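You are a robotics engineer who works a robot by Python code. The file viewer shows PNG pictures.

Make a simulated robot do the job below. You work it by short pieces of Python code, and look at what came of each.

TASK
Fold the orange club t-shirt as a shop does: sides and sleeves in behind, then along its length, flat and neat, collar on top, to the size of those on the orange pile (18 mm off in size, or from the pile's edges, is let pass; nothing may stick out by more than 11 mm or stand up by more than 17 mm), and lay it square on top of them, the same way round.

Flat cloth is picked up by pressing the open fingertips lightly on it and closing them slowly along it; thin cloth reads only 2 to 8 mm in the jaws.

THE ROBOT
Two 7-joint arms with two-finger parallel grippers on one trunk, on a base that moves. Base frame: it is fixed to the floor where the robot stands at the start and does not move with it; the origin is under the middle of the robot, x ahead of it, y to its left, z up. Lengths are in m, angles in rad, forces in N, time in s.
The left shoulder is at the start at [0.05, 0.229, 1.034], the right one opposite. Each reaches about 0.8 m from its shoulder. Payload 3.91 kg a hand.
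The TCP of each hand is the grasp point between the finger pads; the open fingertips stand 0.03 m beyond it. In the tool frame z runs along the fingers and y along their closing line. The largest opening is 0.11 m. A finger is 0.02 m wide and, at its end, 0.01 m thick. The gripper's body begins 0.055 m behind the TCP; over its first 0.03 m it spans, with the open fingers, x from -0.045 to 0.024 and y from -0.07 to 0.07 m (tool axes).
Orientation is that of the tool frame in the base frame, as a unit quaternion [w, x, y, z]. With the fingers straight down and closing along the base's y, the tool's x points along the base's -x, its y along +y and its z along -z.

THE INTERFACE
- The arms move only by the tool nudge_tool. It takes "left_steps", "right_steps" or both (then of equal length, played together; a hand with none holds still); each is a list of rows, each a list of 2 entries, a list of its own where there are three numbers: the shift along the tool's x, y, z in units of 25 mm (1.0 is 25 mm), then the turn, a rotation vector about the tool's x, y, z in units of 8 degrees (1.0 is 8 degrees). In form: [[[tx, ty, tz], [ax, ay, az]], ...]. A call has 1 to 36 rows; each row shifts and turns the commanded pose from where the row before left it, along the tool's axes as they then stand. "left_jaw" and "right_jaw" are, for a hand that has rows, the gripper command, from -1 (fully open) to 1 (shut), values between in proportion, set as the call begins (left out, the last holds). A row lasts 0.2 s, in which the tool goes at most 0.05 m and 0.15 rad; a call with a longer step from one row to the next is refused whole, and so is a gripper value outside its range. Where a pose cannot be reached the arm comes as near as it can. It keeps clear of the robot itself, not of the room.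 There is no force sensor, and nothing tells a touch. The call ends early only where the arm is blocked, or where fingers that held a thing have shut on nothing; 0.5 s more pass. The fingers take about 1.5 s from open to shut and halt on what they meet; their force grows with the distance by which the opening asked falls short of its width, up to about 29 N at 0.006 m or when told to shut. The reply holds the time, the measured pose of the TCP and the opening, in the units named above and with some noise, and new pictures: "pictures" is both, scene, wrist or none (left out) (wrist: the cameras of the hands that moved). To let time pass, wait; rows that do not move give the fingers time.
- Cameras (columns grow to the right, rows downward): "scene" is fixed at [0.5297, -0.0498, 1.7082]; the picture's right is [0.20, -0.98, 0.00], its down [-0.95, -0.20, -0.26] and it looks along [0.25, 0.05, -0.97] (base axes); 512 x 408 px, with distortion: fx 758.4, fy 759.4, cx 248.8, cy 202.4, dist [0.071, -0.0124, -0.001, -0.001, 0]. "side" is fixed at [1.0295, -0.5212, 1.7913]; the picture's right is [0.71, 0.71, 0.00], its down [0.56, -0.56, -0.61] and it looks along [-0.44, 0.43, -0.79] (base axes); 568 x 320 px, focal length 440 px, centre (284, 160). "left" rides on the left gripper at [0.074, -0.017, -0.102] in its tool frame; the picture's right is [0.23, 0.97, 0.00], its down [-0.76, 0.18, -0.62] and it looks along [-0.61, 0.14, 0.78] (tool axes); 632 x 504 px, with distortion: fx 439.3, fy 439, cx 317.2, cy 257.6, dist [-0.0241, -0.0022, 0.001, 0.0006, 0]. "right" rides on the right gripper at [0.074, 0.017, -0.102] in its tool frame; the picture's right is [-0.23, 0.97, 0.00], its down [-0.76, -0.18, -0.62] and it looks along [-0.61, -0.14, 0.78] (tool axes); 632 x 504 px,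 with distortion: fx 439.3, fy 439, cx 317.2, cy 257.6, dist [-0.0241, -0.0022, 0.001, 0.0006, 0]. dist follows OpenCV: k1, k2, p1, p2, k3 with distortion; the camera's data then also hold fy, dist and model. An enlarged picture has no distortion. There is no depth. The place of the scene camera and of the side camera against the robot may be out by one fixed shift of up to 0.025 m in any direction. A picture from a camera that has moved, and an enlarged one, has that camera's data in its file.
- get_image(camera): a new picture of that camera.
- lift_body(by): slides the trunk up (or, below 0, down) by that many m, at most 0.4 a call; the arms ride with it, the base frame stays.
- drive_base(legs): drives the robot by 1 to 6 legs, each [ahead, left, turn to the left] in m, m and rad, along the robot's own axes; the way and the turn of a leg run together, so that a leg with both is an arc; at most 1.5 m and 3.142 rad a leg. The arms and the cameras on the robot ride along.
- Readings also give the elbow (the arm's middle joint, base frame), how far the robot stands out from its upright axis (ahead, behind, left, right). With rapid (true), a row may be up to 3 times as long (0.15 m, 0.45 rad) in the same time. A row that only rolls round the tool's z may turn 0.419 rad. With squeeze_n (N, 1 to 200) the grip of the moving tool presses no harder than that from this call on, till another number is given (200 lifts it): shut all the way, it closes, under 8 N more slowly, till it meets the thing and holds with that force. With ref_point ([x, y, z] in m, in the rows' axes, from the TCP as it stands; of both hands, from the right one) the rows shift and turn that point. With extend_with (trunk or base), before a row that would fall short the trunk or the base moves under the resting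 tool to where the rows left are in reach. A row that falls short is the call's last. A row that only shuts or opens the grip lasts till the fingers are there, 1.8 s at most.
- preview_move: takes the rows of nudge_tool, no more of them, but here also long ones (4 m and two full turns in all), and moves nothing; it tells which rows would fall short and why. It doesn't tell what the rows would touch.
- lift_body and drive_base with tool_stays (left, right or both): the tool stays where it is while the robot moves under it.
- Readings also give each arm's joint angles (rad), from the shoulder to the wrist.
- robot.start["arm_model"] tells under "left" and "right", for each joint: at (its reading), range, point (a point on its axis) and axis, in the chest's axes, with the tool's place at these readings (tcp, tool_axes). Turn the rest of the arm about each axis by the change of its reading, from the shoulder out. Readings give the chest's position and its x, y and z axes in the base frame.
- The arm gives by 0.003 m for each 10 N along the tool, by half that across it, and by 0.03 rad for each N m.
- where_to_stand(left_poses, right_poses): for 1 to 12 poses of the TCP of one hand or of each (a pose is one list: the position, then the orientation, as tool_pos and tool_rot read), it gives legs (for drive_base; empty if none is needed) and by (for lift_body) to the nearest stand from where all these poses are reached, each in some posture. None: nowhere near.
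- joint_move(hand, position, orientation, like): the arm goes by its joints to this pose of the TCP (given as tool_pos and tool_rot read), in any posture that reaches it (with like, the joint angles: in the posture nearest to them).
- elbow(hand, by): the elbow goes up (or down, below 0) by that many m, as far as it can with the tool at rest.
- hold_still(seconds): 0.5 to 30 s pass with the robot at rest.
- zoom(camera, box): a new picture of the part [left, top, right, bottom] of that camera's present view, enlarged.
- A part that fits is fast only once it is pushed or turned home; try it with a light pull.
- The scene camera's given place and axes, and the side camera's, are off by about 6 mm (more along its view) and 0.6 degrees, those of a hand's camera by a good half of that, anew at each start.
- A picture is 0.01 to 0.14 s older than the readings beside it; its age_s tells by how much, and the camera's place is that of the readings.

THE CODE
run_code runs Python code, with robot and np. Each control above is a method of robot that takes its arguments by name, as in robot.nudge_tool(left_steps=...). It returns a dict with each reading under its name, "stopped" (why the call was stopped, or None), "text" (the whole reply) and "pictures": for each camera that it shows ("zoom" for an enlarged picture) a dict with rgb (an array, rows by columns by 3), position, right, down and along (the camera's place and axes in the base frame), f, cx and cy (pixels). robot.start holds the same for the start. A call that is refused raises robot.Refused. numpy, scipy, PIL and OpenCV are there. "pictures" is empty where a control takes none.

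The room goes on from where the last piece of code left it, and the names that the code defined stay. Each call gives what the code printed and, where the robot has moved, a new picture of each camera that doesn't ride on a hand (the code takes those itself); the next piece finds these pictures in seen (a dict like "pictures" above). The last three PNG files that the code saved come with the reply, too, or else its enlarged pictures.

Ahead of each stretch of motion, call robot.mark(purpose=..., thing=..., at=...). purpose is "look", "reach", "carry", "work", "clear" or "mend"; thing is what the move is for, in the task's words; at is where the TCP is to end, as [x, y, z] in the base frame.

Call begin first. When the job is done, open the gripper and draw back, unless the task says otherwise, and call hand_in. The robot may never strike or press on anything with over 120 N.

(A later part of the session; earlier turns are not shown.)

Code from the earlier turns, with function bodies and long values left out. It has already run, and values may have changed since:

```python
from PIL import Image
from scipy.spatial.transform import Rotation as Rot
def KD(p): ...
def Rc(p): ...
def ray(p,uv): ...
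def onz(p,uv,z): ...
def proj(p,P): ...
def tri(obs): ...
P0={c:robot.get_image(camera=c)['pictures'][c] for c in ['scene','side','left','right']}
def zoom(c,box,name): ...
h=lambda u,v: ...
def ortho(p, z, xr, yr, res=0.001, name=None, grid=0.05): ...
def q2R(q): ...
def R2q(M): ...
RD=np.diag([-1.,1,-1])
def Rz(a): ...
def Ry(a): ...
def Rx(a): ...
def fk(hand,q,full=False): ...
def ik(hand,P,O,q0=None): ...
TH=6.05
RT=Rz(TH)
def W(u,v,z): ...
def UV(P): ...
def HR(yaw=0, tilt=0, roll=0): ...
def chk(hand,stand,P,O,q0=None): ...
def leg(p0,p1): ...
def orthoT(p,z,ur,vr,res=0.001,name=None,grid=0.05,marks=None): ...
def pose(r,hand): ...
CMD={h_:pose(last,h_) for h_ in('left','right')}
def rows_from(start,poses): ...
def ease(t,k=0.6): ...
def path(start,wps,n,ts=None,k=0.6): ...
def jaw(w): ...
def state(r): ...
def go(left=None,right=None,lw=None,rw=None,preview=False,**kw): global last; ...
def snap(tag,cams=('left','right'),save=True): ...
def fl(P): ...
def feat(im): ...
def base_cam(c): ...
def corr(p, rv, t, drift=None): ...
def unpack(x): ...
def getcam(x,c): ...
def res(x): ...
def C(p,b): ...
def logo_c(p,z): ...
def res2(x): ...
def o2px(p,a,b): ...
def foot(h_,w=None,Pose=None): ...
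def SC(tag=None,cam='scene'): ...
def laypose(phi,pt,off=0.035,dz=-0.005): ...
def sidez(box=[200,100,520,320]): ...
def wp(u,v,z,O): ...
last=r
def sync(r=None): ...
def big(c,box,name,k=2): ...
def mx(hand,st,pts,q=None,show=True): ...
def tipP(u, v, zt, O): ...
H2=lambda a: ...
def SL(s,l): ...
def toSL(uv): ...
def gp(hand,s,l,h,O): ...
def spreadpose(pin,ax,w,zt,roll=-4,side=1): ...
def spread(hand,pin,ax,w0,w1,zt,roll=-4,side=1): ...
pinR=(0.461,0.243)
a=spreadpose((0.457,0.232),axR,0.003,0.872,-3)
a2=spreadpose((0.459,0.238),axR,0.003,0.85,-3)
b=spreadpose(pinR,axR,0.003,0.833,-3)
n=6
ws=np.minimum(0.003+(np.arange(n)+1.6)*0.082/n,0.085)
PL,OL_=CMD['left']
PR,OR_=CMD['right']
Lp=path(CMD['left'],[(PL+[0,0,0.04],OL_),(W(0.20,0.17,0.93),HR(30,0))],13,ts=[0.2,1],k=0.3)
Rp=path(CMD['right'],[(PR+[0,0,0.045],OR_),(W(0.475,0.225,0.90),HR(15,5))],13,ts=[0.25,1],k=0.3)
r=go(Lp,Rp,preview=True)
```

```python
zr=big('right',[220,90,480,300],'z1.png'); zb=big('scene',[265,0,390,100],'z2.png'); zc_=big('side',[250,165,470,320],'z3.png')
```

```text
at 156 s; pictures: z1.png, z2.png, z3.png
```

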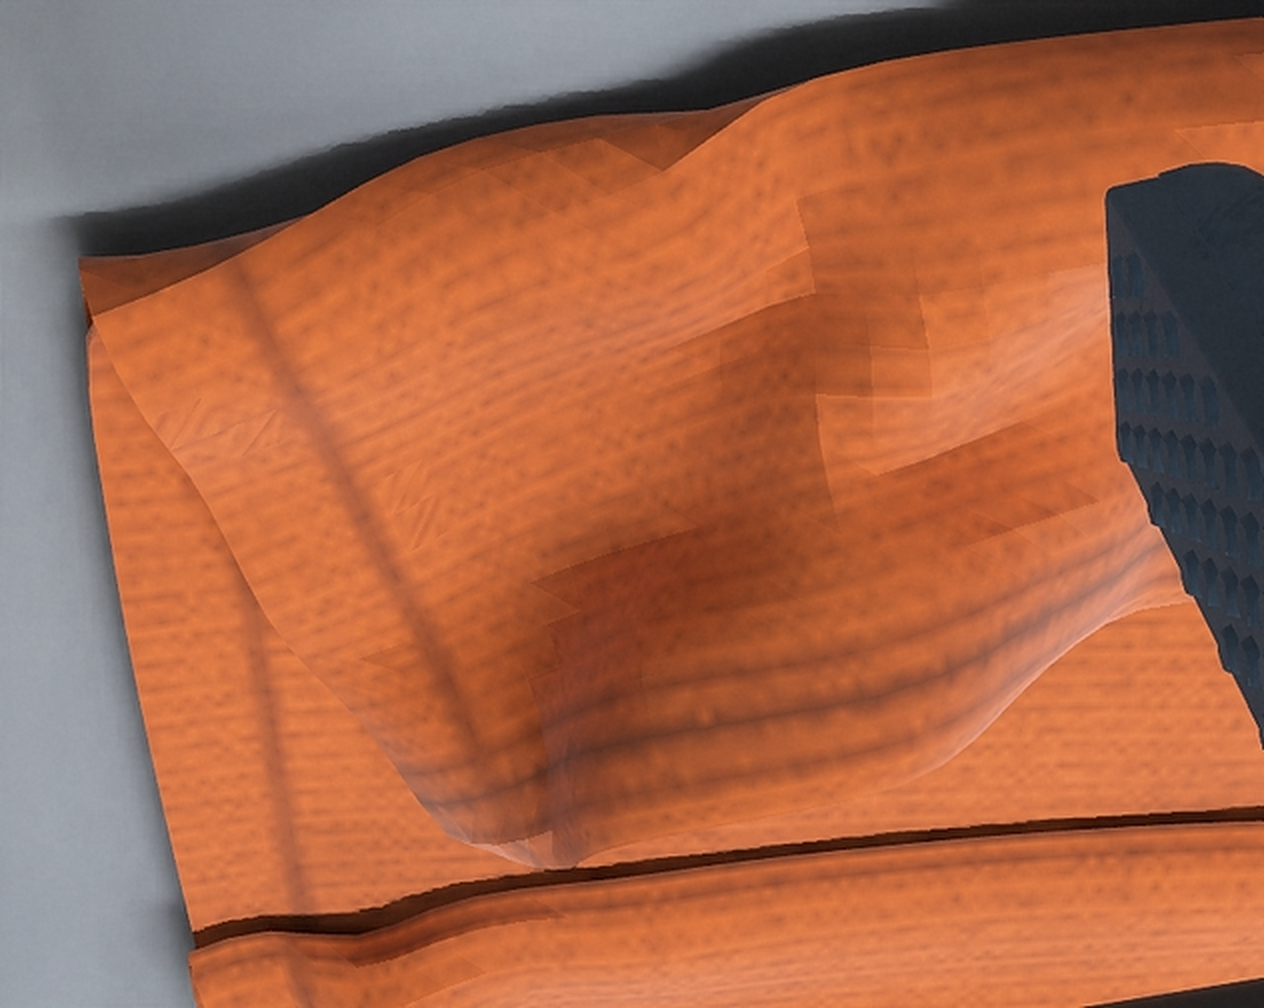

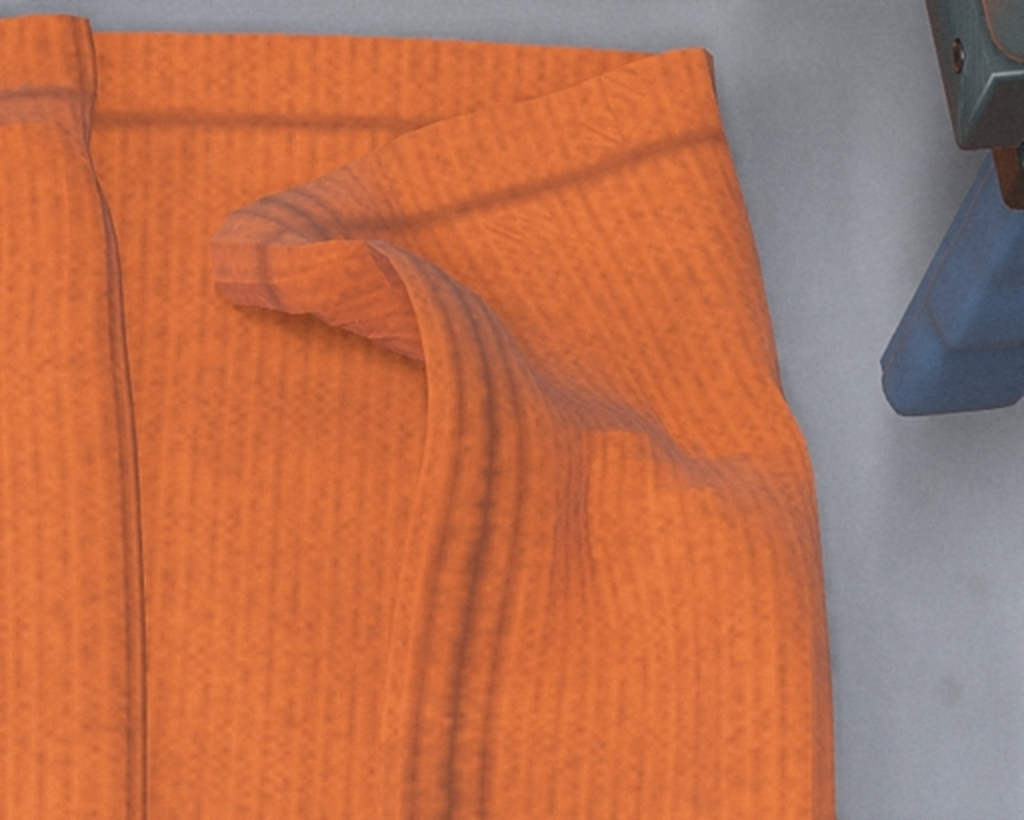

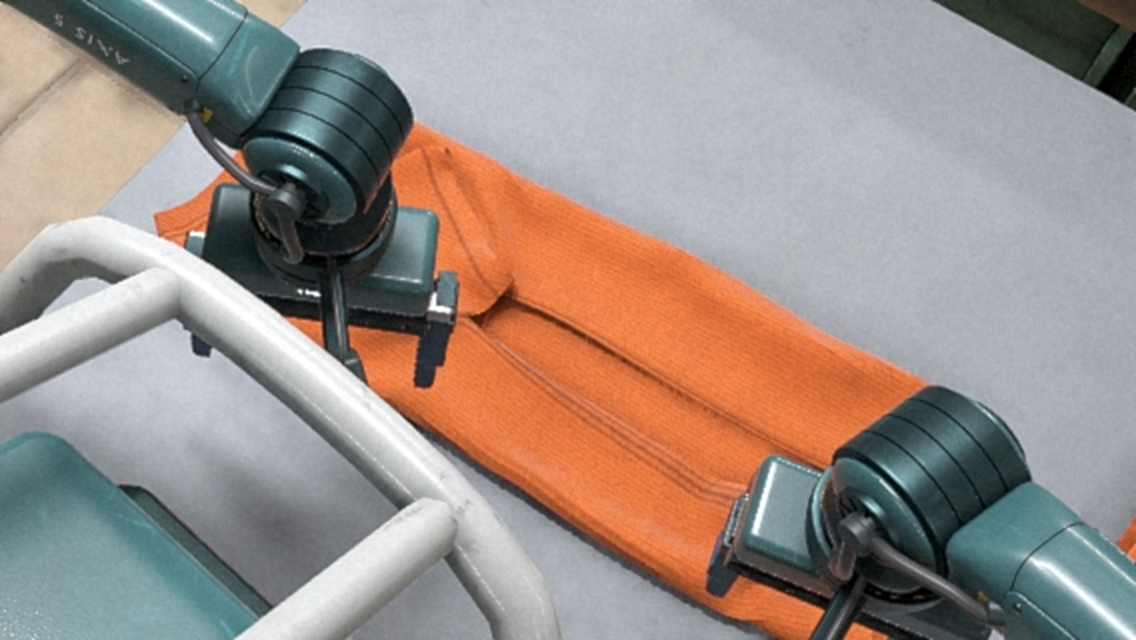

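```python
pinR=(0.407,0.276); axR=17
a=spreadpose(pinR,axR,0.003,0.87,-2); b=spreadpose(pinR,axR,0.003,0.8328,-2)
robot.mark(purpose='mend',thing='orange club t-shirt',at=fl(b[0]))
go(None,path(CMD['right'],[a,b],9,ts=[0.7,1]),rw=0.003)
spread('right',pinR,axR,0.003,0.10,0.8328,-2); snap('51',('right',))
```

```text
left uvz [0.1994 0.1702 0.9301] err mm [-0.6  0.2  0.1] rot 0.3 w 0.1079 q [ 2.04  0.67 -2.    2.16 -1.33  1.27 -1.23]
right uvz [0.412  0.2779 0.8357] err mm [-0.2  0.3  2.7] rot 0.2 w 0.0026 q [ 1.77  0.37 -2.06  1.64 -1.43  1.18 -2.26]
t 158.2 stopped None chest [ 0.3234 -0.1872  1.0963]
["right joints allow a turn about the tool's z of: [5.411, -0.698]"]
left uvz [0.1995 0.1703 0.9301] err mm [-0.5  0.3  0.1] rot 0.3 w 0.1079 q [ 2.04  0.67 -2.    2.16 -1.33  1.27 -1.23]
right uvz [0.4583 0.2921 0.8371] err mm [-0.3  0.3  2.4] rot 0.5 w 0.0996 q [ 1.77  0.49 -2.07  1.64 -1.43  1.18 -2.37]
t 160.3 stopped None chest [ 0.3235 -0.187   1.0963]
["right joints allow a turn about the tool's z of: [5.411, -0.524]"]
at 160 s; pictures: scene, side, right.png
```

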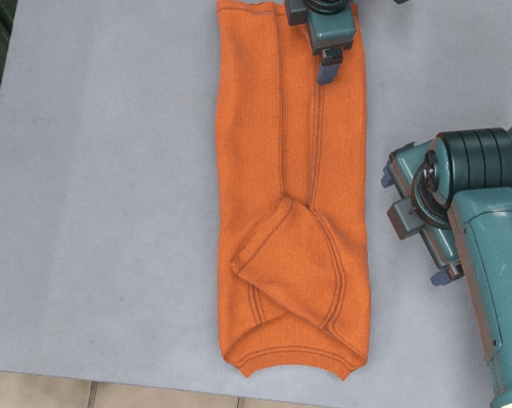

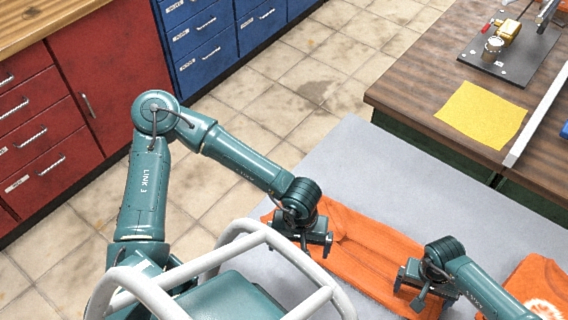

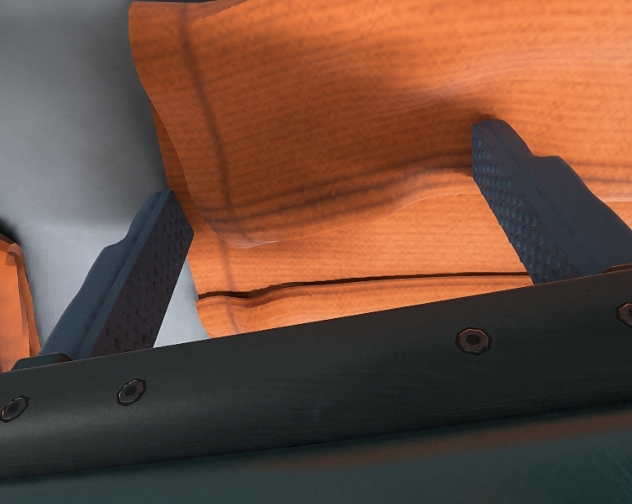

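```python
sd=P0['side']
for nm,uv,y in[('Lknee',(251,157),0.135),('Lknee front',(265,157),0.135),('Rknee',(195,198),-0.135),('Rknee front',(208,200),-0.135)]:
    d=ray(sd,[uv])[0]; o=sd['position']; print(nm,(o+d*(y-o[1])/d[1]).round(3))
for tag,uvs in[('right1',[(0,52),(55,138),(110,222),(188,340),(3,27),(80,0)]),('right2',[(0,126),(60,180),(192,298)])]:
    print(tag,UV(onz(C(P0[tag],'right'),uvs,0.7985))[:,:2].round(3).tolist())
orthoT(C(P0['pile9'],'right'),0.86,(0.55,0.87),(0.25,0.6),res=0.0004,name='o1.png',grid=0.02)
orthoT(C(P0['right10'],'right'),0.86,(0.55,0.87),(0.25,0.6),res=0.0004,name='o2.png',grid=0.02);
```

```text
Lknee [0.188 0.135 0.449]
Lknee front [0.271 0.135 0.524]
Rknee [ 0.182 -0.135  0.445]
Rknee front [ 0.277 -0.135  0.536]
right1 [[0.859, 0.017], [0.858, 0.126], [0.856, 0.262], [0.853, 0.535], [0.838, -0.006], [0.739, -0.007]]
right2 [[0.853, 0.256], [0.851, 0.345], [0.848, 0.69]]
at 160 s; pictures: o1.png, o2.png
```

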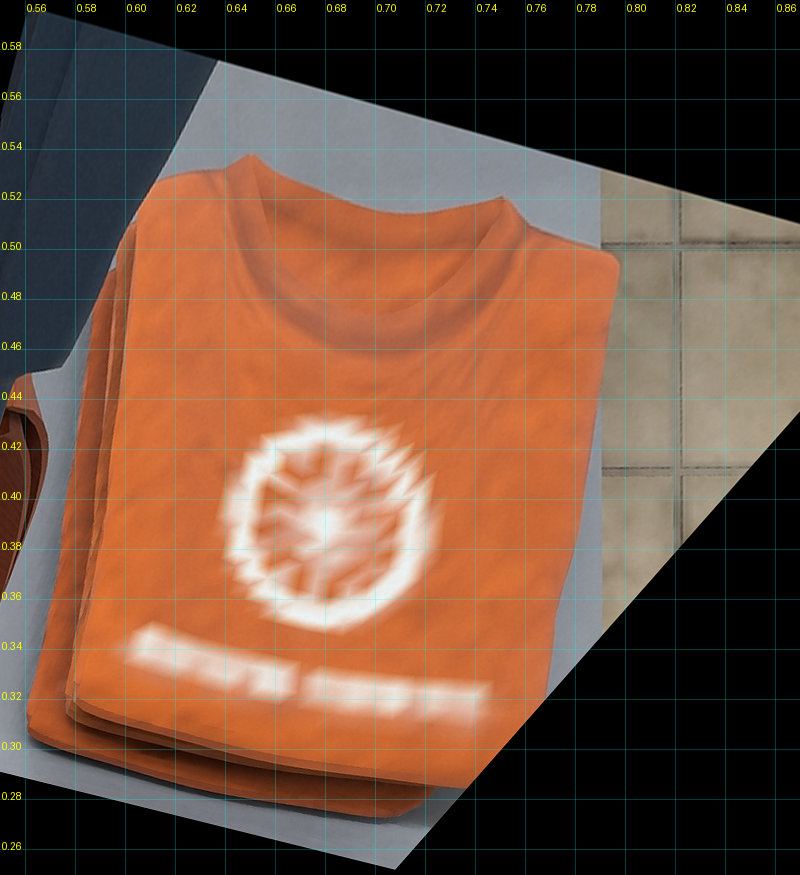

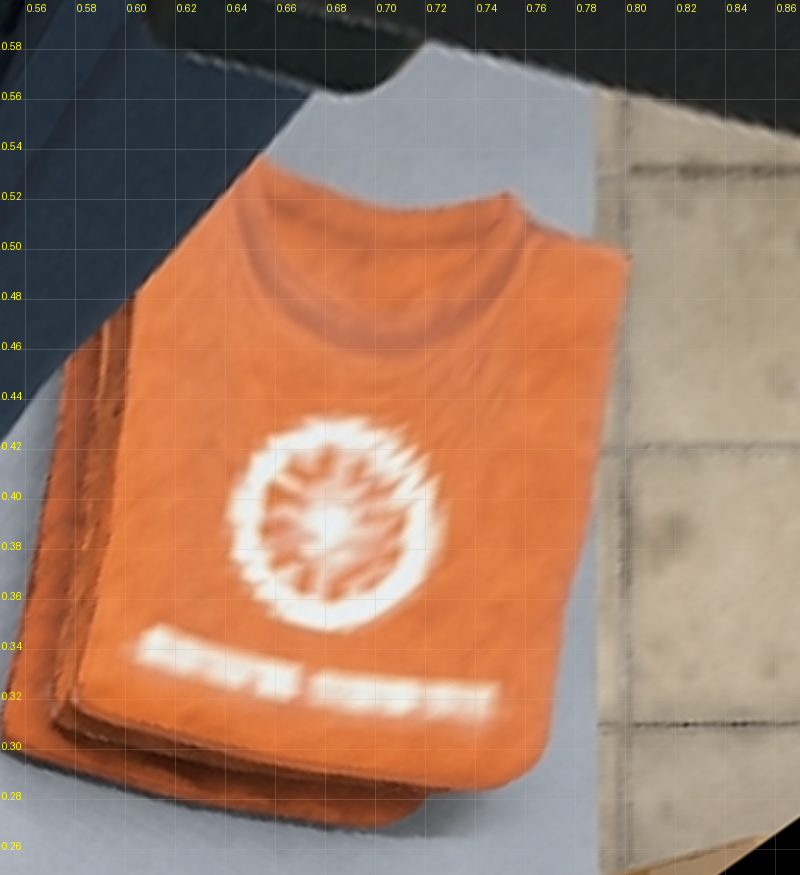

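```python
def HI(roll,tilt=0,flip=0,yaw=0): return Rz(TH+90+yaw)@Rx(roll)@Ry(-tilt)@Rz(flip)@RD
def tp(u,v,z,O,d=0.03): return (W(u,v,z)-O[:,2]*d,O)
def vprev(stand,Lw,Rw,verbose=True):
    # preview as if the robot stood at stand=(u,v,zc), same heading
    off=np.array(last['chest position'])-W(*stand)
    Lp=[(p+off,o) for p,o in Lw]; Rp=[(p+off,o) for p,o in Rw]
    r=robot.preview_move(left_steps=rows_from(CMD['left'],Lp),right_steps=rows_from(CMD['right'],Rp)); 
    if verbose: print(stand,r['text'])
    return r['text']
def hemway(vn,vf,flipf,tn,tf,farhand):
    out={}
    for nm,v,fl_,t in[('n',vn,0,tn),('f',vf,flipf,tf)]:
        out[nm]=[tp(0.85,v,0.95,HI(20,t,fl_*0.6)),tp(0.89,v,0.83,HI(55,t,fl_)),tp(0.865,v,0.803,HI(55,t,fl_)),tp(0.86,v,0.95,HI(30,t,fl_)),tp(0.84,v,1.03,HI(0,t,fl_)),tp(0.72,v,0.95,HI(-35,t,fl_)),tp(0.66,v,0.83,HI(-50,t,fl_))]
    return (out['f'],out['n']) if farhand=='left' else (out['n'],out['f'])
for st_ in[(0.82,-0.25,1.096),(0.82,-0.25,1.18),(0.75,-0.25,1.15)]:
    for flipf,tn,tf,fh in[(180,8,0,'left'),(0,20,-5,'left'),(0,20,-5,'right'),(-180,8,0,'right')]:
        print(flipf,tn,tf,fh,end=' '); vprev(st_,*hemway(0.085,0.215,flipf,tn,tf,fh))
```

```text
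180 8 0 left (0.82, -0.25, 1.096) left hand would fall short: row 1, 2, 3, 4 (row 1: the arm would meet the other arm; short by 0.097 m and 0.681 rad; another posture of the arm reaches the last pose; with extend_with the robot looks for a place from which the rows are in reach)
right hand would fall short: row 6, 7 (row 6: joint 2, 6 at its end (1 is at the shoulder); short by 0.011 m and 0.035 rad; no clear posture reaches the last pose from here; it does with the base 0.0 m ahead and 0.2 to the left and the trunk moved by 0.15; with extend_with the robot looks for a place from which the rows are in reach)
0 20 -5 left (0.82, -0.25, 1.096) left hand would fall short: row 2, 3, 4 (row 2: joint 2, 6 at its end (1 is at the shoulder); short by 0.082 m and 0.349 rad; another posture of the arm reaches the last pose; with extend_with the robot looks for a place from which the rows are in reach)
right hand would fall short: row 2, 4, 6, 7 (row 2: joint 4 at its end (1 is at the shoulder); short by 0.093 m and 0.401 rad; no clear posture reaches the last pose from here; it does with the base 0.0 m ahead and 0.2 to the left and the trunk moved by -0.15; with extend_with the robot looks for a place from which the rows are in reach)
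0 20 -5 right (0.82, -0.25, 1.096) left hand would fall short: row 2, 3, 4, 6, 7 (row 2: joint 2, 6 at its end (1 is at the shoulder); short by 0.052 m and 0.227 rad; another posture of the arm reaches the last pose; with extend_with the robot looks for a place from which the rows are in reach)
right hand would fall short: row 6, 7 (row 6: joint 2, 6 at its end (1 is at the shoulder); short by 0.044 m and 0.157 rad; no clear posture reaches the last pose from here; it does with the base 0.0 m ahead and 0.2 to the left and the trunk moved by -0.15; with extend_with the robot looks for a place from which the rows are in reach)
-180 8 0 right (0.82, -0.25, 1.096) left hand would fall short: row 2, 3, 4 (row 2: joint 2, 6 at its end (1 is at the shoulder); short by 0.05 m and 0.227 rad; another posture of the arm reaches the last pose; with extend_with the robot looks for a place from which the rows are in reach)
right hand would fall short: row 6, 7 (row 6: joint 2 at its end (1 is at the shoulder); short by 0.038 m and 0.14 rad; no clear posture reaches the last pose from here; it does with the base 0.0 m ahead and 0.2 to the left and the trunk moved by -0.15; with extend_with the robot looks for a place from which the rows are in reach)
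180 8 0 left (0.82, -0.25, 1.18) left hand would fall short: row 1, 2, 3, 4 (row 1: the arm would meet the other arm; short by 0.097 m and 0.681 rad; another posture of the arm reaches the last pose; with extend_with the robot looks for a place from which the rows are in reach)
right hand would fall short: row 6, 7 (row 6: joint 2, 6 at its end (1 is at the shoulder); short by 0.012 m and 0.052 rad; no clear posture reaches the last pose from here; it does with the base 0.0 m ahead and 0.2 to the left; with extend_with the robot looks for a place from which the rows are in reach)
0 20 -5 left (0.82, -0.25, 1.18) left hand would fall short: row 2, 3, 4 (row 2: joint 2 at its end (1 is at the shoulder); short by 0.09 m and 0.384 rad; another posture of the arm reaches the last pose; with extend_with the robot looks for a place from which the rows are in reach)
right hand would fall short: row 6, 7 (row 6: joint 2, 6 at its end (1 is at the shoulder); short by 0.014 m and 0.052 rad; no clear posture reaches the last pose from here; it does with the base 0.0 m ahead and 0.2 to the left; with extend_with the robot looks for a place from which the rows are in reach)
0 20 -5 right (0.82, -0.25, 1.18) left hand would fall short: row 2, 3, 4, 6, 7 (row 2: joint 2, 6 at its end (1 is at the shoulder); short by 0.053 m and 0.227 rad; another posture of the arm reaches the last pose; with extend_with the robot looks for a place from which the rows are in reach)
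right hand would fall short: row 6, 7 (row 6: joint 2 at its end (1 is at the shoulder); short by 0.042 m and 0.157 rad; no clear posture reaches the last pose from here; it does with the base 0.0 m ahead and 0.2 to the left and the trunk moved by -0.15; with extend_with the robot looks for a place from which the rows are in reach)
-180 8 0 right (0.82, -0.25, 1.18) left hand would fall short: row 2, 3, 4 (row 2: joint 2, 6 at its end (1 is at the shoulder); short by 0.05 m and 0.227 rad; another posture of the arm reaches the last pose; with extend_with the robot looks for a place from which the rows are in reach)
right hand would fall short: row 6, 7 (row 6: joint 2 at its end (1 is at the shoulder); short by 0.038 m and 0.14 rad; no clear posture reaches the last pose from here; it does with the base 0.0 m ahead and 0.2 to the left and the trunk moved by -0.15; with extend_with the robot looks for a place from which the rows are in reach)
180 8 0 left (0.75, -0.25, 1.15) left hand would fall short: row 1, 2, 3, 4, 5 (row 1: the arm would meet the other arm; short by 0.122 m and 0.663 rad; another posture of the arm reaches the last pose; with extend_with the robot looks for a place from which the rows are in reach)
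right hand would fall short: row 7 (row 7: joint 2, 6 at its end (1 is at the shoulder); short by 0.083 m and 0.157 rad; no clear posture reaches the last pose from here; it does with the base 0.0 m ahead and 0.2 to the left; it does with the tool turned by [0.157, 0.384, 0.314] rad about the base axes; with extend_with the robot looks for a place from which the rows are in reach)
0 20 -5 left (0.75, -0.25, 1.15) left hand would fall short: row 2, 3, 4, 5 (row 2: joint 2 at its end (1 is at the shoulder); short by 0.141 m and 0.611 rad; another posture of the arm reaches the last pose; with extend_with the robot looks for a place from which the rows are in reach)
right hand would fall short: row 1, 2, 4, 5, 6, 7 (row 1: joint 4 at its end (1 is at the shoulder); short by 0.006 m and 0.017 rad; no clear posture reaches the last pose from here; it does with the base 0.0 m ahead and 0.1 to the left; it does with the tool turned by [-0.192, 0.471, 0.122] rad about the base axes; with extend_with the robot looks for a place from which the rows are in reach)
0 20 -5 right (0.75, -0.25, 1.15) left hand would fall short: row 2, 3, 4, 7 (row 2: joint 2, 6 at its end (1 is at the shoulder); short by 0.106 m and 0.454 rad; another posture of the arm reaches the last pose; with extend_with the robot looks for a place from which the rows are in reach)
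right hand would fall short: row 7 (row 7: joint 2, 6 at its end (1 is at the shoulder); short by 0.131 m and 0.244 rad; no clear posture reaches the last pose from here; it does with the base 0.0 m ahead and 0.2 to the left; with extend_with the robot looks for a place from which the rows are in reach)
-180 8 0 right (0.75, -0.25, 1.15) left hand would fall short: row 2, 3, 4 (row 2: joint 2, 6 at its end (1 is at the shoulder); short by 0.104 m and 0.454 rad; another posture of the arm reaches the last pose; with extend_with the robot looks for a place from which the rows are in reach)
right hand would fall short: row 7 (row 7: joint 2, 6 at its end (1 is at the shoulder); short by 0.118 m and 0.227 rad; no clear posture reaches the last pose from here; it does with the base 0.141 m ahead and 0.141 to the left; with extend_with the robot looks for a place from which the rows are in reach)
at 160 s; pictures: scene, side
```

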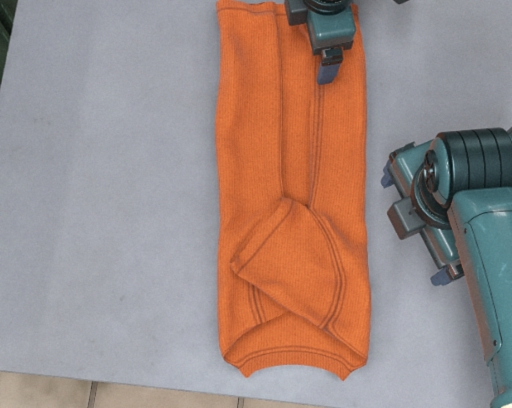

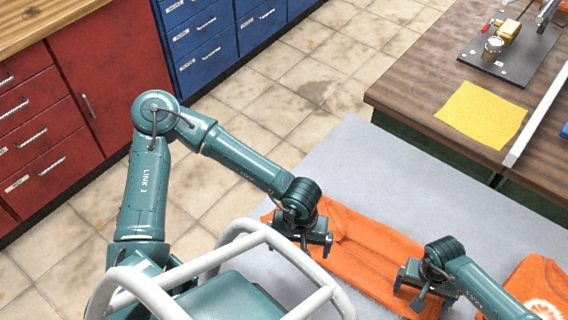

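```python
SO=np.array([0.0325,0.280]); SA=6.2   # neck centre and axis as now
C0=SL(0.25,0.0); print(C0)
def strip(t):
    ang=SA+(-90-SA)*t; c=C0+(np.array([0.355,0.205])-C0)*np.array([t**2,t])
    return c,ang
def press(t,s,l,z,yoff):
    c,ang=strip(t); a=np.radians(ang)
    p=c+(s-0.25)*np.array([np.cos(a),np.sin(a)])+l*np.array([-np.sin(a),np.cos(a)])
    return (W(*p,z),HR(ang+yoff,0))
T=ease(np.arange(1,25)/24)
Lw=[press(0,0.15,0,0.88,90)]+[press(t,0.15,0,0.8295,90) for t in T[::3]]+[press(1,0.15,0,0.8295,90)]
Rw=[press(0,0.405,-0.012,0.88,0)]+[press(t,0.405,-0.012,0.832,0) for t in T[::3]]+[press(1,0.405,-0.012,0.832,0)]
vprev((0.3235,-0.255,1.096),Lw,Rw)
def HS(tilt,side,splay=0):
    # closing in the v-z plane; tilt>0: fingers point away; side +1: camera to -u (left hand), -1: camera to +u
    return Rz(TH+90)@Ry(-tilt)@Rz(-90*side)@Rot.from_euler('y',0).as_matrix()@RD
print((HS(45,1)[:,0]@RT).round(2),(HS(45,-1)[:,0]@RT).round(2))
```

```text
[0.28103774 0.30699984]
(0.3235, -0.255, 1.096) every row is in reach
[-1. -0. -0.] [ 1.  0. -0.]
at 160 s; pictures: scene, side
```

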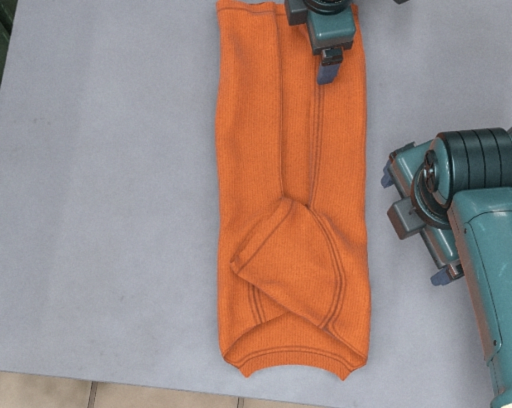

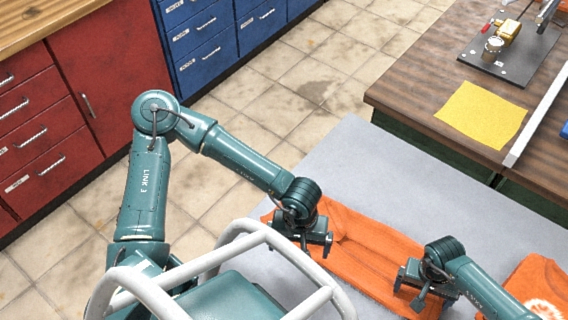

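```python
def HS(tilt,yaw,lean=0):
    # hand yawed +-90 (closing along v), leaned by 'lean' (fingers toward +u if >0), then tilted about u (fingers away if >0)
    return Rz(TH+90)@Ry(-tilt)@Rx(-lean)@Rz(yaw)@RD
def seqik(hand,st,poses,q0):
    q=np.array(q0); out=[]
    for P_,O_ in poses:
        q,e=chk(hand,st,P_,O_,q); out.append((round(e,3),q.round(2)))
    return out
for hand,uu,lean in[('left',0.29,8),('right',0.42,-8)]:
    for yaw in(90,-90):
      for q7 in(-2.5,0,2.5):
        q0=[1.8,0.7,-2.1,2.0,-1.7,1.0,q7]
        A=seqik(hand,(0.355,-0.42,0,1.096),[tp(uu,-0.02,0.8,HS(50,yaw,lean)),tp(uu,-0.01,0.95,HS(25,yaw,lean)),tp(uu,0.0,1.03,HS(0,yaw,lean))],q0)
        B=seqik(hand,(0.355,-0.27,0,1.096),[tp(uu,0.0,1.03,HS(0,yaw,lean)),tp(uu,0.12,0.96,HS(-30,yaw,lean)),tp(uu,0.19,0.83,HS(-45,yaw,lean))],A[-1][1])
        if max(a[0] for a in A+B)<0.02: print(hand,yaw,q7,[(a[0],a[1][4:].tolist()) for a in A+B])
```

```text
left 90 -2.5 [(0.001, [-2.81, 1.4, 0.98]), (0.0, [-1.72, 1.18, 0.08]), (0.0, [-1.12, 1.52, -0.35]), (0.0, [-0.98, 1.41, 0.05]), (0.0, [-0.87, 1.68, -0.46]), (0.0, [-0.93, 1.91, -0.91])]
left 90 0 [(0.0, [-2.81, 1.39, 1.0]), (0.0, [-1.71, 1.17, 0.08]), (0.0, [-1.11, 1.52, -0.35]), (0.0, [-0.97, 1.41, 0.04]), (0.0, [-0.86, 1.68, -0.46]), (0.0, [-0.92, 1.91, -0.91])]
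left 90 2.5 [(0.0, [-2.8, 1.37, 1.07]), (0.0, [-1.7, 1.14, 0.09]), (0.0, [-1.09, 1.49, -0.36]), (0.0, [-0.96, 1.38, 0.03]), (0.0, [-0.84, 1.66, -0.47]), (0.0, [-0.89, 1.91, -0.92])]
left -90 0 [(0.0, [0.12, -1.55, 0.34]), (0.0, [1.24, -1.61, -0.02]), (0.0, [1.76, -1.85, -0.24]), (0.0, [1.99, -1.76, 0.24]), (0.0, [2.01, -1.93, -0.29]), (0.0, [2.08, -1.96, -0.88])]
right 90 0 [(0.0, [0.12, -1.55, 0.34]), (0.0, [1.24, -1.61, -0.02]), (0.0, [1.76, -1.85, -0.24]), (0.0, [1.99, -1.76, 0.24]), (0.0, [2.01, -1.93, -0.29]), (0.0, [2.08, -1.96, -0.88])]
right -90 -2.5 [(0.001, [-2.81, 1.4, 0.98]), (0.0, [-1.72, 1.18, 0.08]), (0.0, [-1.12, 1.52, -0.35]), (0.0, [-0.98, 1.41, 0.05]), (0.0, [-0.87, 1.68, -0.46]), (0.0, [-0.93, 1.91, -0.91])]
right -90 0 [(0.0, [-2.81, 1.39, 1.01]), (0.0, [-1.71, 1.17, 0.08]), (0.0, [-1.11, 1.52, -0.35]), (0.0, [-0.97, 1.41, 0.04]), (0.0, [-0.86, 1.68, -0.46]), (0.0, [-0.92, 1.91, -0.91])]
right -90 2.5 [(0.0, [-2.8, 1.37, 1.07]), (0.0, [-1.7, 1.14, 0.09]), (0.0, [-1.09, 1.49, -0.36]), (0.0, [-0.96, 1.38, 0.03]), (0.0, [-0.84, 1.66, -0.47]), (0.0, [-0.89, 1.91, -0.92])]
at 160 s; pictures: none, as the robot has not moved
```

```python
for ln in(14,20):
  for tl,vb in[(50,-0.42),(55,-0.45)]:
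    Lw=[tp(0.25,0.0,0.95,HS(20,45,ln)),tp(0.29,-0.06,0.83,HS(tl,90,ln)),tp(0.29,-0.02,0.8,HS(tl,90,ln)),tp(0.29,-0.01,0.95,HS(25,90,ln)),tp(0.29,0.0,1.03,HS(0,90,ln))]
    Rw=[tp(0.46,0.0,0.95,HS(20,-45,-ln)),tp(0.42,-0.06,0.83,HS(tl,-90,-ln)),tp(0.42,-0.02,0.8,HS(tl,-90,-ln)),tp(0.42,-0.01,0.95,HS(25,-90,-ln)),tp(0.42,0.0,1.03,HS(0,-90,-ln))]
    print(ln,tl,end=' ');vprev((0.355,vb,1.096),Lw,Rw)
  Lw=[tp(0.25,0.1,0.95,HS(0,45,ln)),tp(0.29,0.0,1.03,HS(0,90,ln)),tp(0.29,0.12,0.96,HS(-30,90,ln)),tp(0.29,0.19,0.825,HS(-45,90,ln))]
  Rw=[tp(0.46,0.1,0.95,HS(0,-45,-ln)),tp(0.42,0.0,1.03,HS(0,-90,-ln)),tp(0.42,0.12,0.96,HS(-30,-90,-ln)),tp(0.42,0.19,0.825,HS(-45,-90,-ln))]
  print(ln,end=' ');vprev((0.355,-0.26,1.096),Lw,Rw)
```

```text
14 50 (0.355, -0.42, 1.096) left hand would fall short: row 2, 3 (row 2: joint 4 at its end (1 is at the shoulder); short by 0.06 m and 0.332 rad; another posture of the arm reaches the last pose; with extend_with the robot looks for a place from which the rows are in reach)
right hand would fall short: row 2, 3 (row 2: joint 4 at its end (1 is at the shoulder); short by 0.051 m and 0.279 rad; another posture of the arm reaches the last pose; with extend_with the robot looks for a place from which the rows are in reach)
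14 55 (0.355, -0.45, 1.096) left hand would fall short: row 2, 3 (row 2: joint 4, 5 at its end (1 is at the shoulder); short by 0.031 m and 0.157 rad; another posture of the arm reaches the last pose; with extend_with the robot looks for a place from which the rows are in reach)
right hand would fall short: row 2, 3 (row 2: joint 5 at its end (1 is at the shoulder); short by 0.03 m and 0.157 rad; another posture of the arm reaches the last pose; with extend_with the robot looks for a place from which the rows are in reach)
14 (0.355, -0.26, 1.096) every row is in reach
20 50 (0.355, -0.42, 1.096) left hand would fall short: row 2, 3 (row 2: joint 4 at its end (1 is at the shoulder); short by 0.065 m and 0.332 rad; another posture of the arm reaches the last pose; with extend_with the robot looks for a place from which the rows are in reach)
right hand would fall short: row 2, 3 (row 2: joint 4 at its end (1 is at the shoulder); short by 0.057 m and 0.297 rad; another posture of the arm reaches the last pose; with extend_with the robot looks for a place from which the rows are in reach)
20 55 (0.355, -0.45, 1.096) left hand would fall short: row 2, 3 (row 2: joint 4, 5 at its end (1 is at the shoulder); short by 0.037 m and 0.192 rad; another posture of the arm reaches the last pose; with extend_with the robot looks for a place from which the rows are in reach)
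right hand would fall short: row 2, 3 (row 2: joint 5 at its end (1 is at the shoulder); short by 0.033 m and 0.175 rad; another posture of the arm reaches the last pose; with extend_with the robot looks for a place from which the rows are in reach)
20 (0.355, -0.26, 1.096) every row is in reach
at 160 s; pictures: scene, side
```

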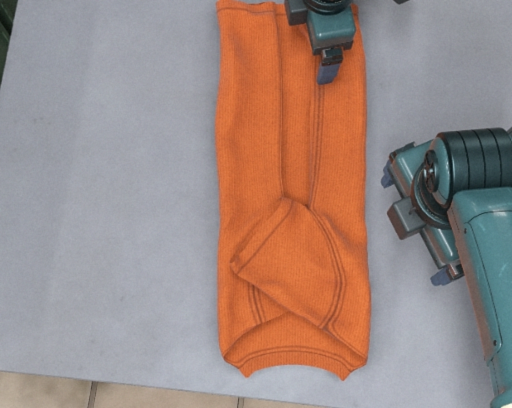

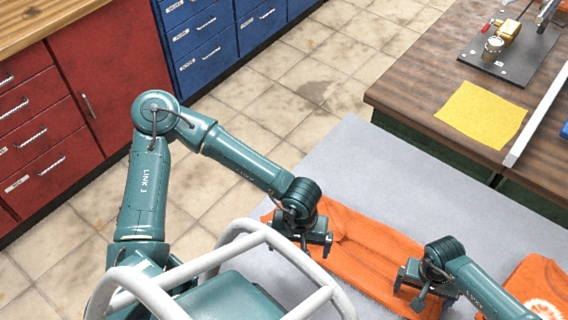

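```python
ln=16
for tl,vb,zc in[(45,-0.47,1.096),(50,-0.50,1.096),(55,-0.53,1.096),(60,-0.55,1.096)]:
    Lw=[tp(0.25,0.0,0.95,HS(20,45,ln)),tp(0.29,-0.05,0.825,HS(tl,90,ln)),tp(0.29,-0.02,0.8,HS(tl,90,ln)),tp(0.29,-0.01,0.95,HS(25,90,ln)),tp(0.29,0.0,1.03,HS(0,90,ln))]
    Rw=[tp(0.46,0.0,0.95,HS(20,-45,-ln)),tp(0.42,-0.05,0.825,HS(tl,-90,-ln)),tp(0.42,-0.02,0.8,HS(tl,-90,-ln)),tp(0.42,-0.01,0.95,HS(25,-90,-ln)),tp(0.42,0.0,1.03,HS(0,-90,-ln))]
    print(ln,tl,end=' ');vprev((0.355,vb,zc),Lw,Rw)
```

```text
16 45 (0.355, -0.47, 1.096) every row is in reach
16 50 (0.355, -0.5, 1.096) left hand would fall short: row 2, 3 (row 2: joint 5 at its end (1 is at the shoulder); short by 0.009 m and 0.052 rad; another posture of the arm reaches the last pose; with extend_with the robot looks for a place from which the rows are in reach)
right hand would fall short: row 2, 3 (row 2: joint 5 at its end (1 is at the shoulder); short by 0.008 m and 0.035 rad; another posture of the arm reaches the last pose; with extend_with the robot looks for a place from which the rows are in reach)
16 55 (0.355, -0.53, 1.096) left hand would fall short: row 2, 3 (row 2: joint 5 at its end (1 is at the shoulder); short by 0.02 m and 0.105 rad; another posture of the arm reaches the last pose; with extend_with the robot looks for a place from which the rows are in reach)
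right hand would fall short: row 2, 3 (row 2: joint 5 at its end (1 is at the shoulder); short by 0.019 m and 0.105 rad; another posture of the arm reaches the last pose; with extend_with the robot looks for a place from which the rows are in reach)
16 60 (0.355, -0.55, 1.096) left hand would fall short: row 2, 3, 4 (row 2: joint 5 at its end (1 is at the shoulder); short by 0.031 m and 0.157 rad; another posture of the arm reaches the last pose; with extend_with the robot looks for a place from which the rows are in reach)
right hand would fall short: row 2, 3, 4 (row 2: joint 5 at its end (1 is at the shoulder); short by 0.03 m and 0.157 rad; another posture of the arm reaches the last pose; with extend_with the robot looks for a place from which the rows are in reach)
at 160 s; pictures: scene, side
```

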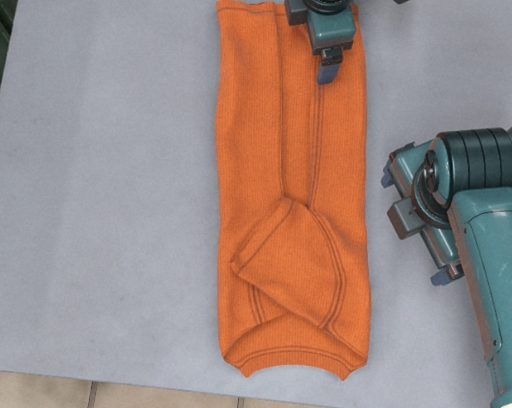

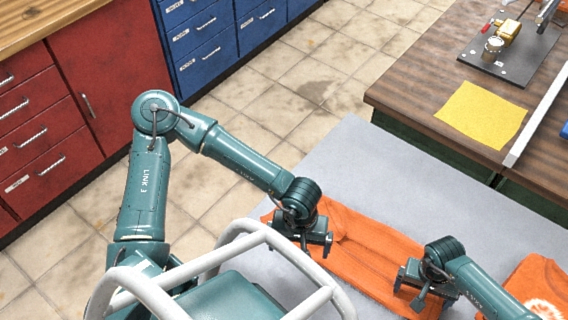

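```python
state(last)
```

```text
left uvz [0.1995 0.1703 0.9301] err mm [-0.5  0.3  0.1] rot 0.3 w 0.1079 q [ 2.04  0.67 -2.    2.16 -1.33  1.27 -1.23]
right uvz [0.4583 0.2921 0.8371] err mm [-0.3  0.3  2.4] rot 0.5 w 0.0996 q [ 1.77  0.49 -2.07  1.64 -1.43  1.18 -2.37]
t 160.3 stopped None chest [ 0.3235 -0.187   1.0963]
at 160 s; pictures: none, as the robot has not moved
```

```python
p=SC('n0'); orthoT(p,0.803,(-0.03,0.62),(0.0,0.55),0.0008,'o.png')
q=SC('n0','side'); Image.fromarray(q['rgb']).resize((1136,640),Image.LANCZOS).save('side.png')
snap('n0',('right',))
print(C0,SO,SA)
```

```text
[0.28103774 0.30699984] [0.0325 0.28  ] 6.2
at 160 s; pictures: o.png, side.png, right.png
```

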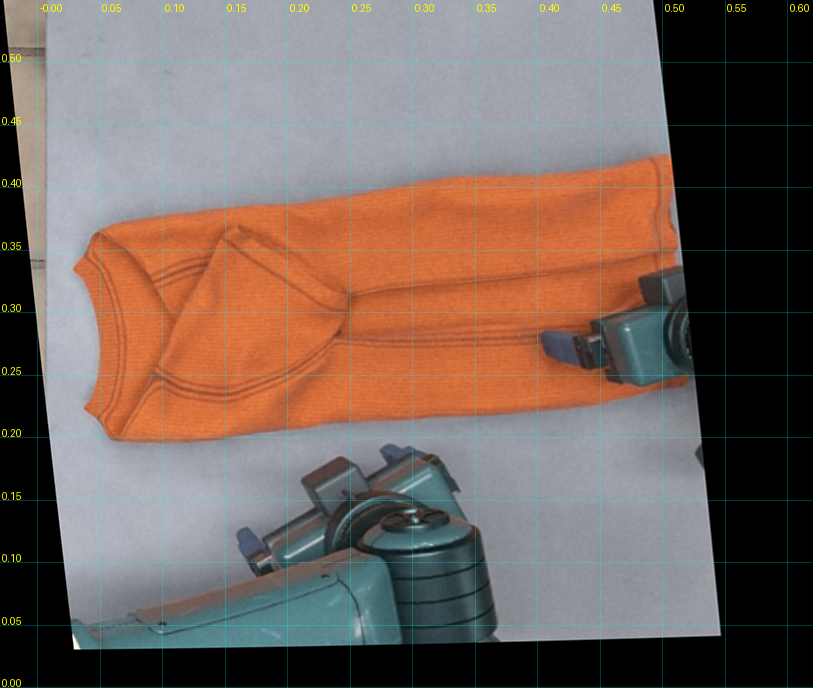

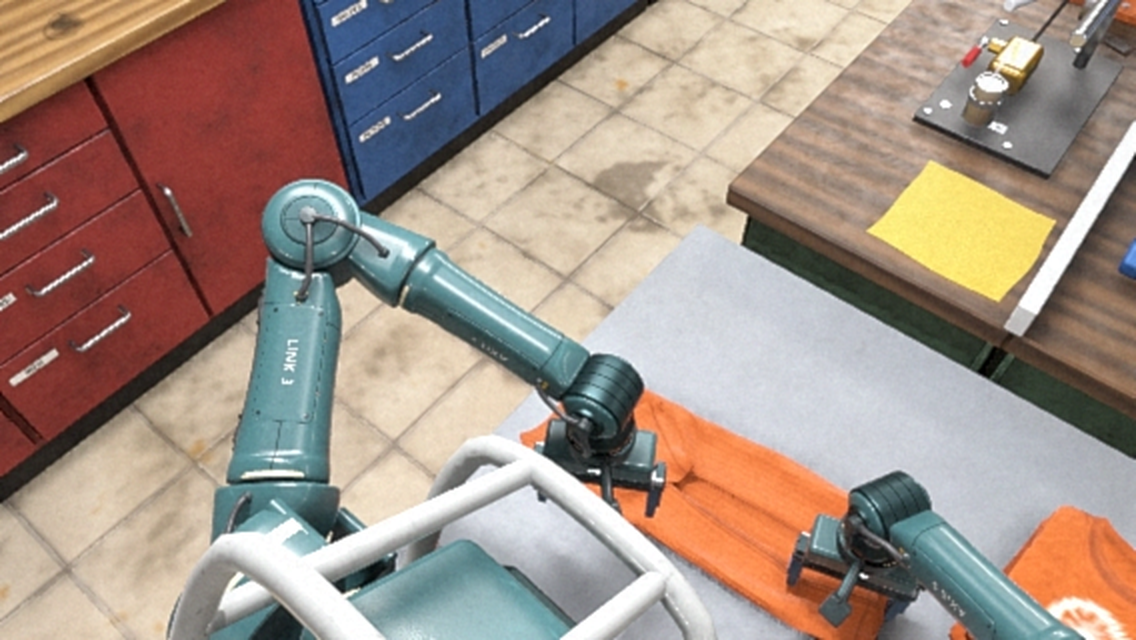

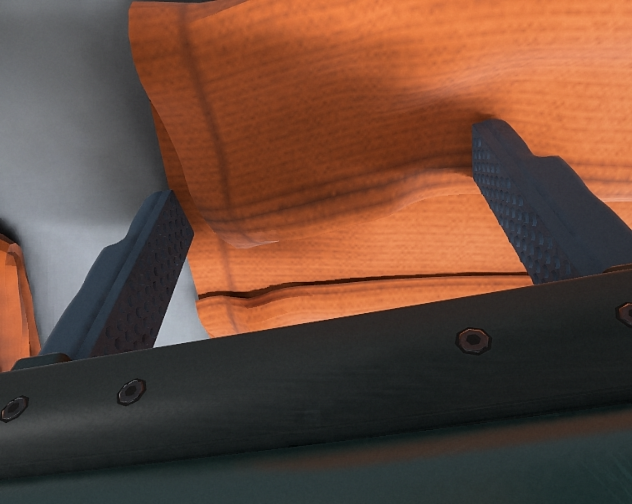

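```python
dv=0.068
Lp=press(0,0.15,0,0.875,90); Rp=press(0,0.405,-0.012,0.875,0)
sh=RT@np.array([0,dv,0])
Lw=path(CMD['left'],[(Lp[0]+sh+[0,0,0.01],Lp[1])],11)
r0=CMD['right']
Rw=path(r0,[(r0[0]+[0,0,0.025],r0[1]),(Rp[0]+sh+[0,0,0.01],Rp[1])],11)
go(Lw,Rw,preview=True)
print(mx(CMD['left'],Lw) if 'mx' in globals() else '')
```

```text
every row is in reach
Traceback (most recent call last):
  File "code93", line 8, in <module>
    print(mx(CMD['left'],Lw) if 'mx' in globals() else '')
          ~~^^^^^^^^^^^^^^^^
TypeError: mx() missing 1 required positional argument: 'pts'
at 160 s; pictures: scene, side
```

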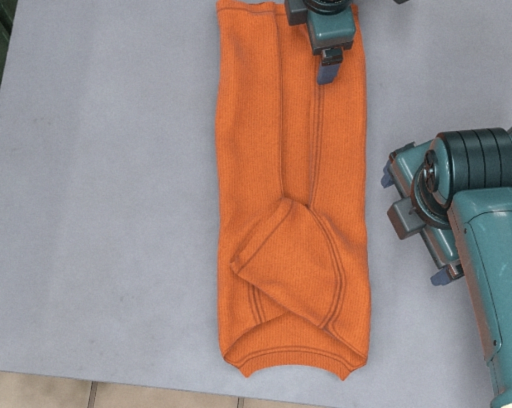

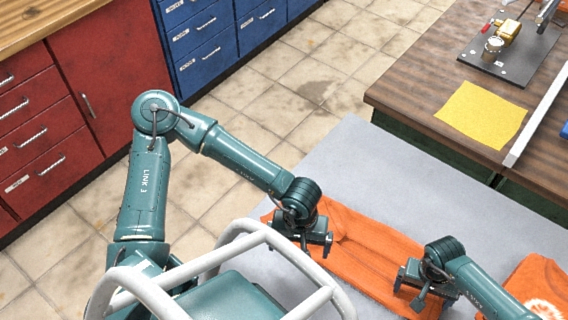

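```python
def steps(start,ps):
    q=[start]+list(ps)
    return (round(max(np.linalg.norm(b[0]-a[0]) for a,b in zip(q,q[1:])),4), round(max(Rot.from_matrix(a[1].T@b[1]).magnitude() for a,b in zip(q,q[1:])),3))
print(steps(CMD['left'],Lw),steps(CMD['right'],Rw))
assert steps(CMD['left'],Lw)[1]<0.15
robot.mark(purpose='reach',thing='orange club t-shirt',at=[float(x) for x in press(0,0.15,0,0.83,90)[0]])
go(Lw,Rw,lw=0.08)
r=robot.drive_base(legs=[[-dv,0,0]]); last=r; sync(); state(r)
p=SC('n1'); orthoT(p,0.803,(-0.03,0.62),(0.0,0.55),0.0008,'o.png')
```

```text
(np.float64(0.0244), 0.141) (np.float64(0.016), 0.028)
left uvz [0.181  0.3653 0.8848] err mm [-0.6  1.1 -0.2] rot 0.1 w 0.08 q [ 1.84  0.41 -2.09  1.31 -1.21  1.25 -0.67]
right uvz [0.4361 0.3794 0.8853] err mm [-0.3 -0.4  0.3] rot 0.4 w 0.0997 q [ 1.75  0.29 -1.98  1.16 -1.26  1.33 -2.48]
t 163.0 stopped None chest [ 0.3233 -0.1867  1.0959]
["left joints allow a turn about the tool's z of: [2.269, -3.84]", "right joints allow a turn about the tool's z of: [5.585, -0.524]"]
left uvz [0.1793 0.2977 0.8853] err mm [0. 0. 0.] rot 0.0 w 0.08 q [ 1.84  0.41 -2.09  1.32 -1.21  1.25 -0.67]
right uvz [0.435  0.3127 0.886 ] err mm [0. 0. 0.] rot 0.0 w 0.0997 q [ 1.76  0.29 -1.98  1.16 -1.26  1.32 -2.47]
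t 164.2 stopped None chest [ 0.3227 -0.2538  1.0958]
at 164 s; pictures: scene, side, o.png
```

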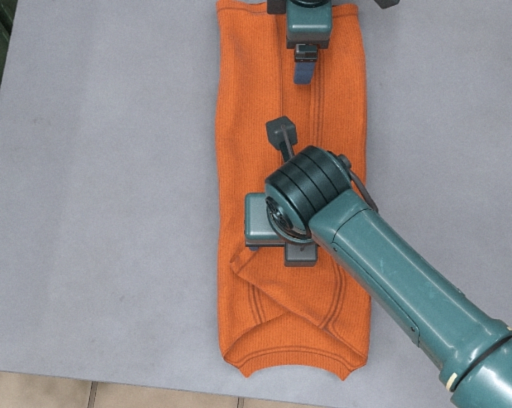

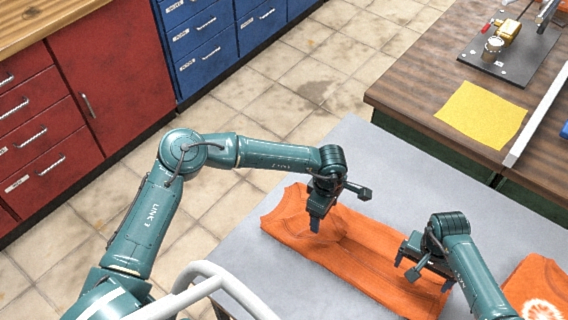

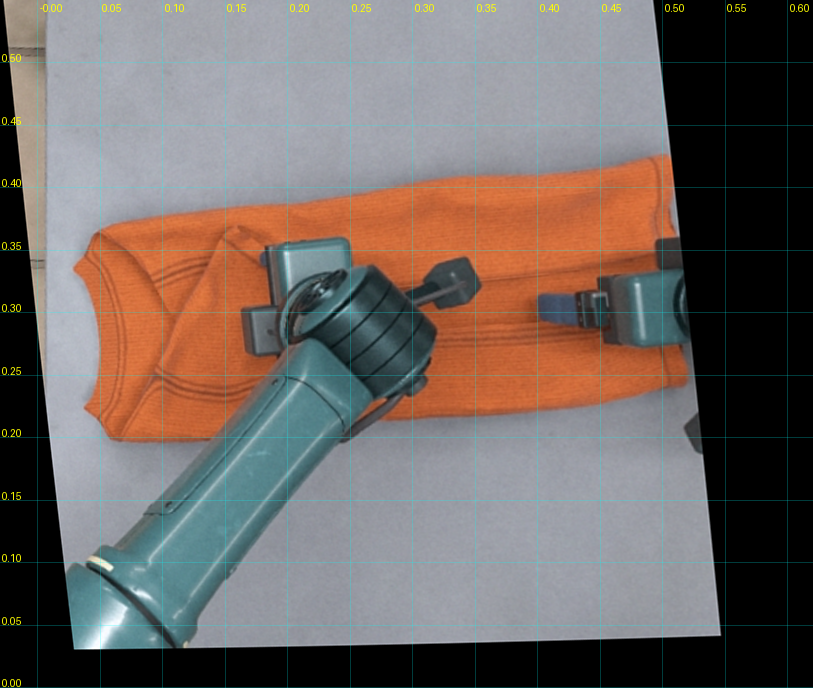

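```python
Lw=path(CMD['left'],[press(0,0.15,0,0.8305,90)],6)
Rw=path(CMD['right'],[press(0,0.405,-0.012,0.8325,0)],6)
go(Lw,Rw,rw=0.06)
snap('n2')
```

```text
left uvz [0.1821 0.2966 0.8324] err mm [0.4 0.4 1.9] rot 0.0 w 0.08 q [ 1.74  0.39 -2.11  1.29 -1.26  1.16 -0.66]
right uvz [0.4359 0.3123 0.8351] err mm [-0.5  0.5  2.6] rot 0.4 w 0.0597 q [ 1.66  0.28 -2.01  1.13 -1.31  1.25 -2.47]
t 165.9 stopped None chest [ 0.3228 -0.2544  1.096 ]
["left joints allow a turn about the tool's z of: [2.269, -3.84]", "right joints allow a turn about the tool's z of: [5.585, -0.524]"]
at 166 s; pictures: scene, side, left.png, right.png
```

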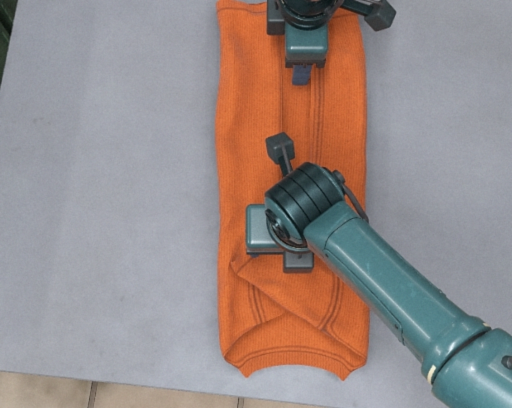

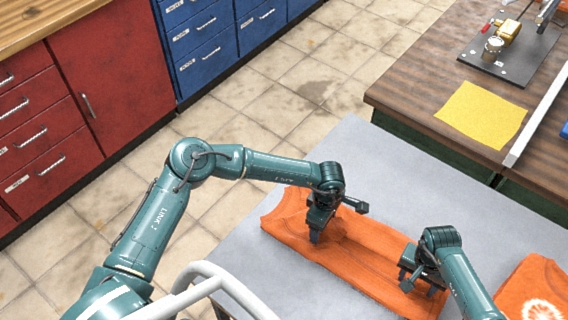

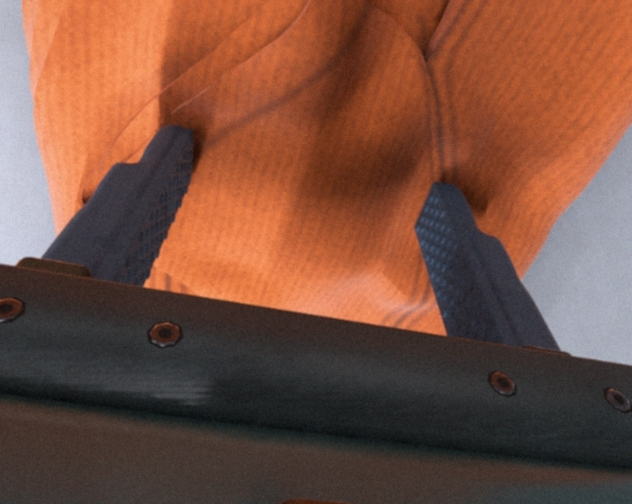

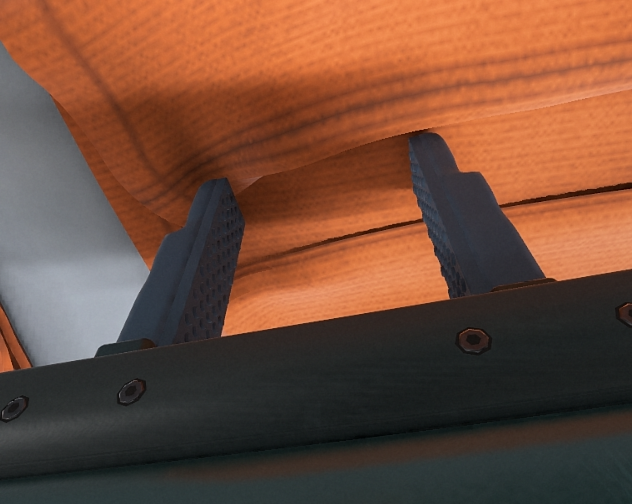

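```python
robot.mark(purpose='work',thing='orange club t-shirt',at=[float(x) for x in press(1,0.405,-0.012,0.8325,0)[0]])
ts_=0.4*ease(np.arange(1,13)/12,0.6)
Lw=[press(t,0.15,0,0.8305,90) for t in ts_]; Rw=[press(t,0.405,-0.012,0.8325,0) for t in ts_]
print(steps(CMD['left'],Lw),steps(CMD['right'],Rw))
go(Lw,Rw)
p=SC('n3'); orthoT(p,0.803,(-0.03,0.62),(0.0,0.55),0.0008,'o.png'); snap('n3')
```

```text
(np.float64(0.0047), 0.075) (np.float64(0.0158), 0.075)
left uvz [0.2077 0.3197 0.8321] err mm [-0.7  0.1  1.6] rot 0.3 w 0.08 q [ 1.66  0.29 -2.02  1.11 -1.29  1.24 -1.37]
right uvz [0.417  0.1734 0.8349] err mm [-0.5  0.1  2.4] rot 0.3 w 0.0595 q [ 1.83  0.43 -2.12  1.81 -1.43  1.1  -1.3 ]
t 168.7 stopped None chest [ 0.3227 -0.2542  1.096 ]
["left joints allow a turn about the tool's z of: [1.571, -4.538]", "right joints allow a turn about the tool's z of: [4.363, -1.571]"]
at 169 s; pictures: scene, side, o.png, left.png, right.png
```

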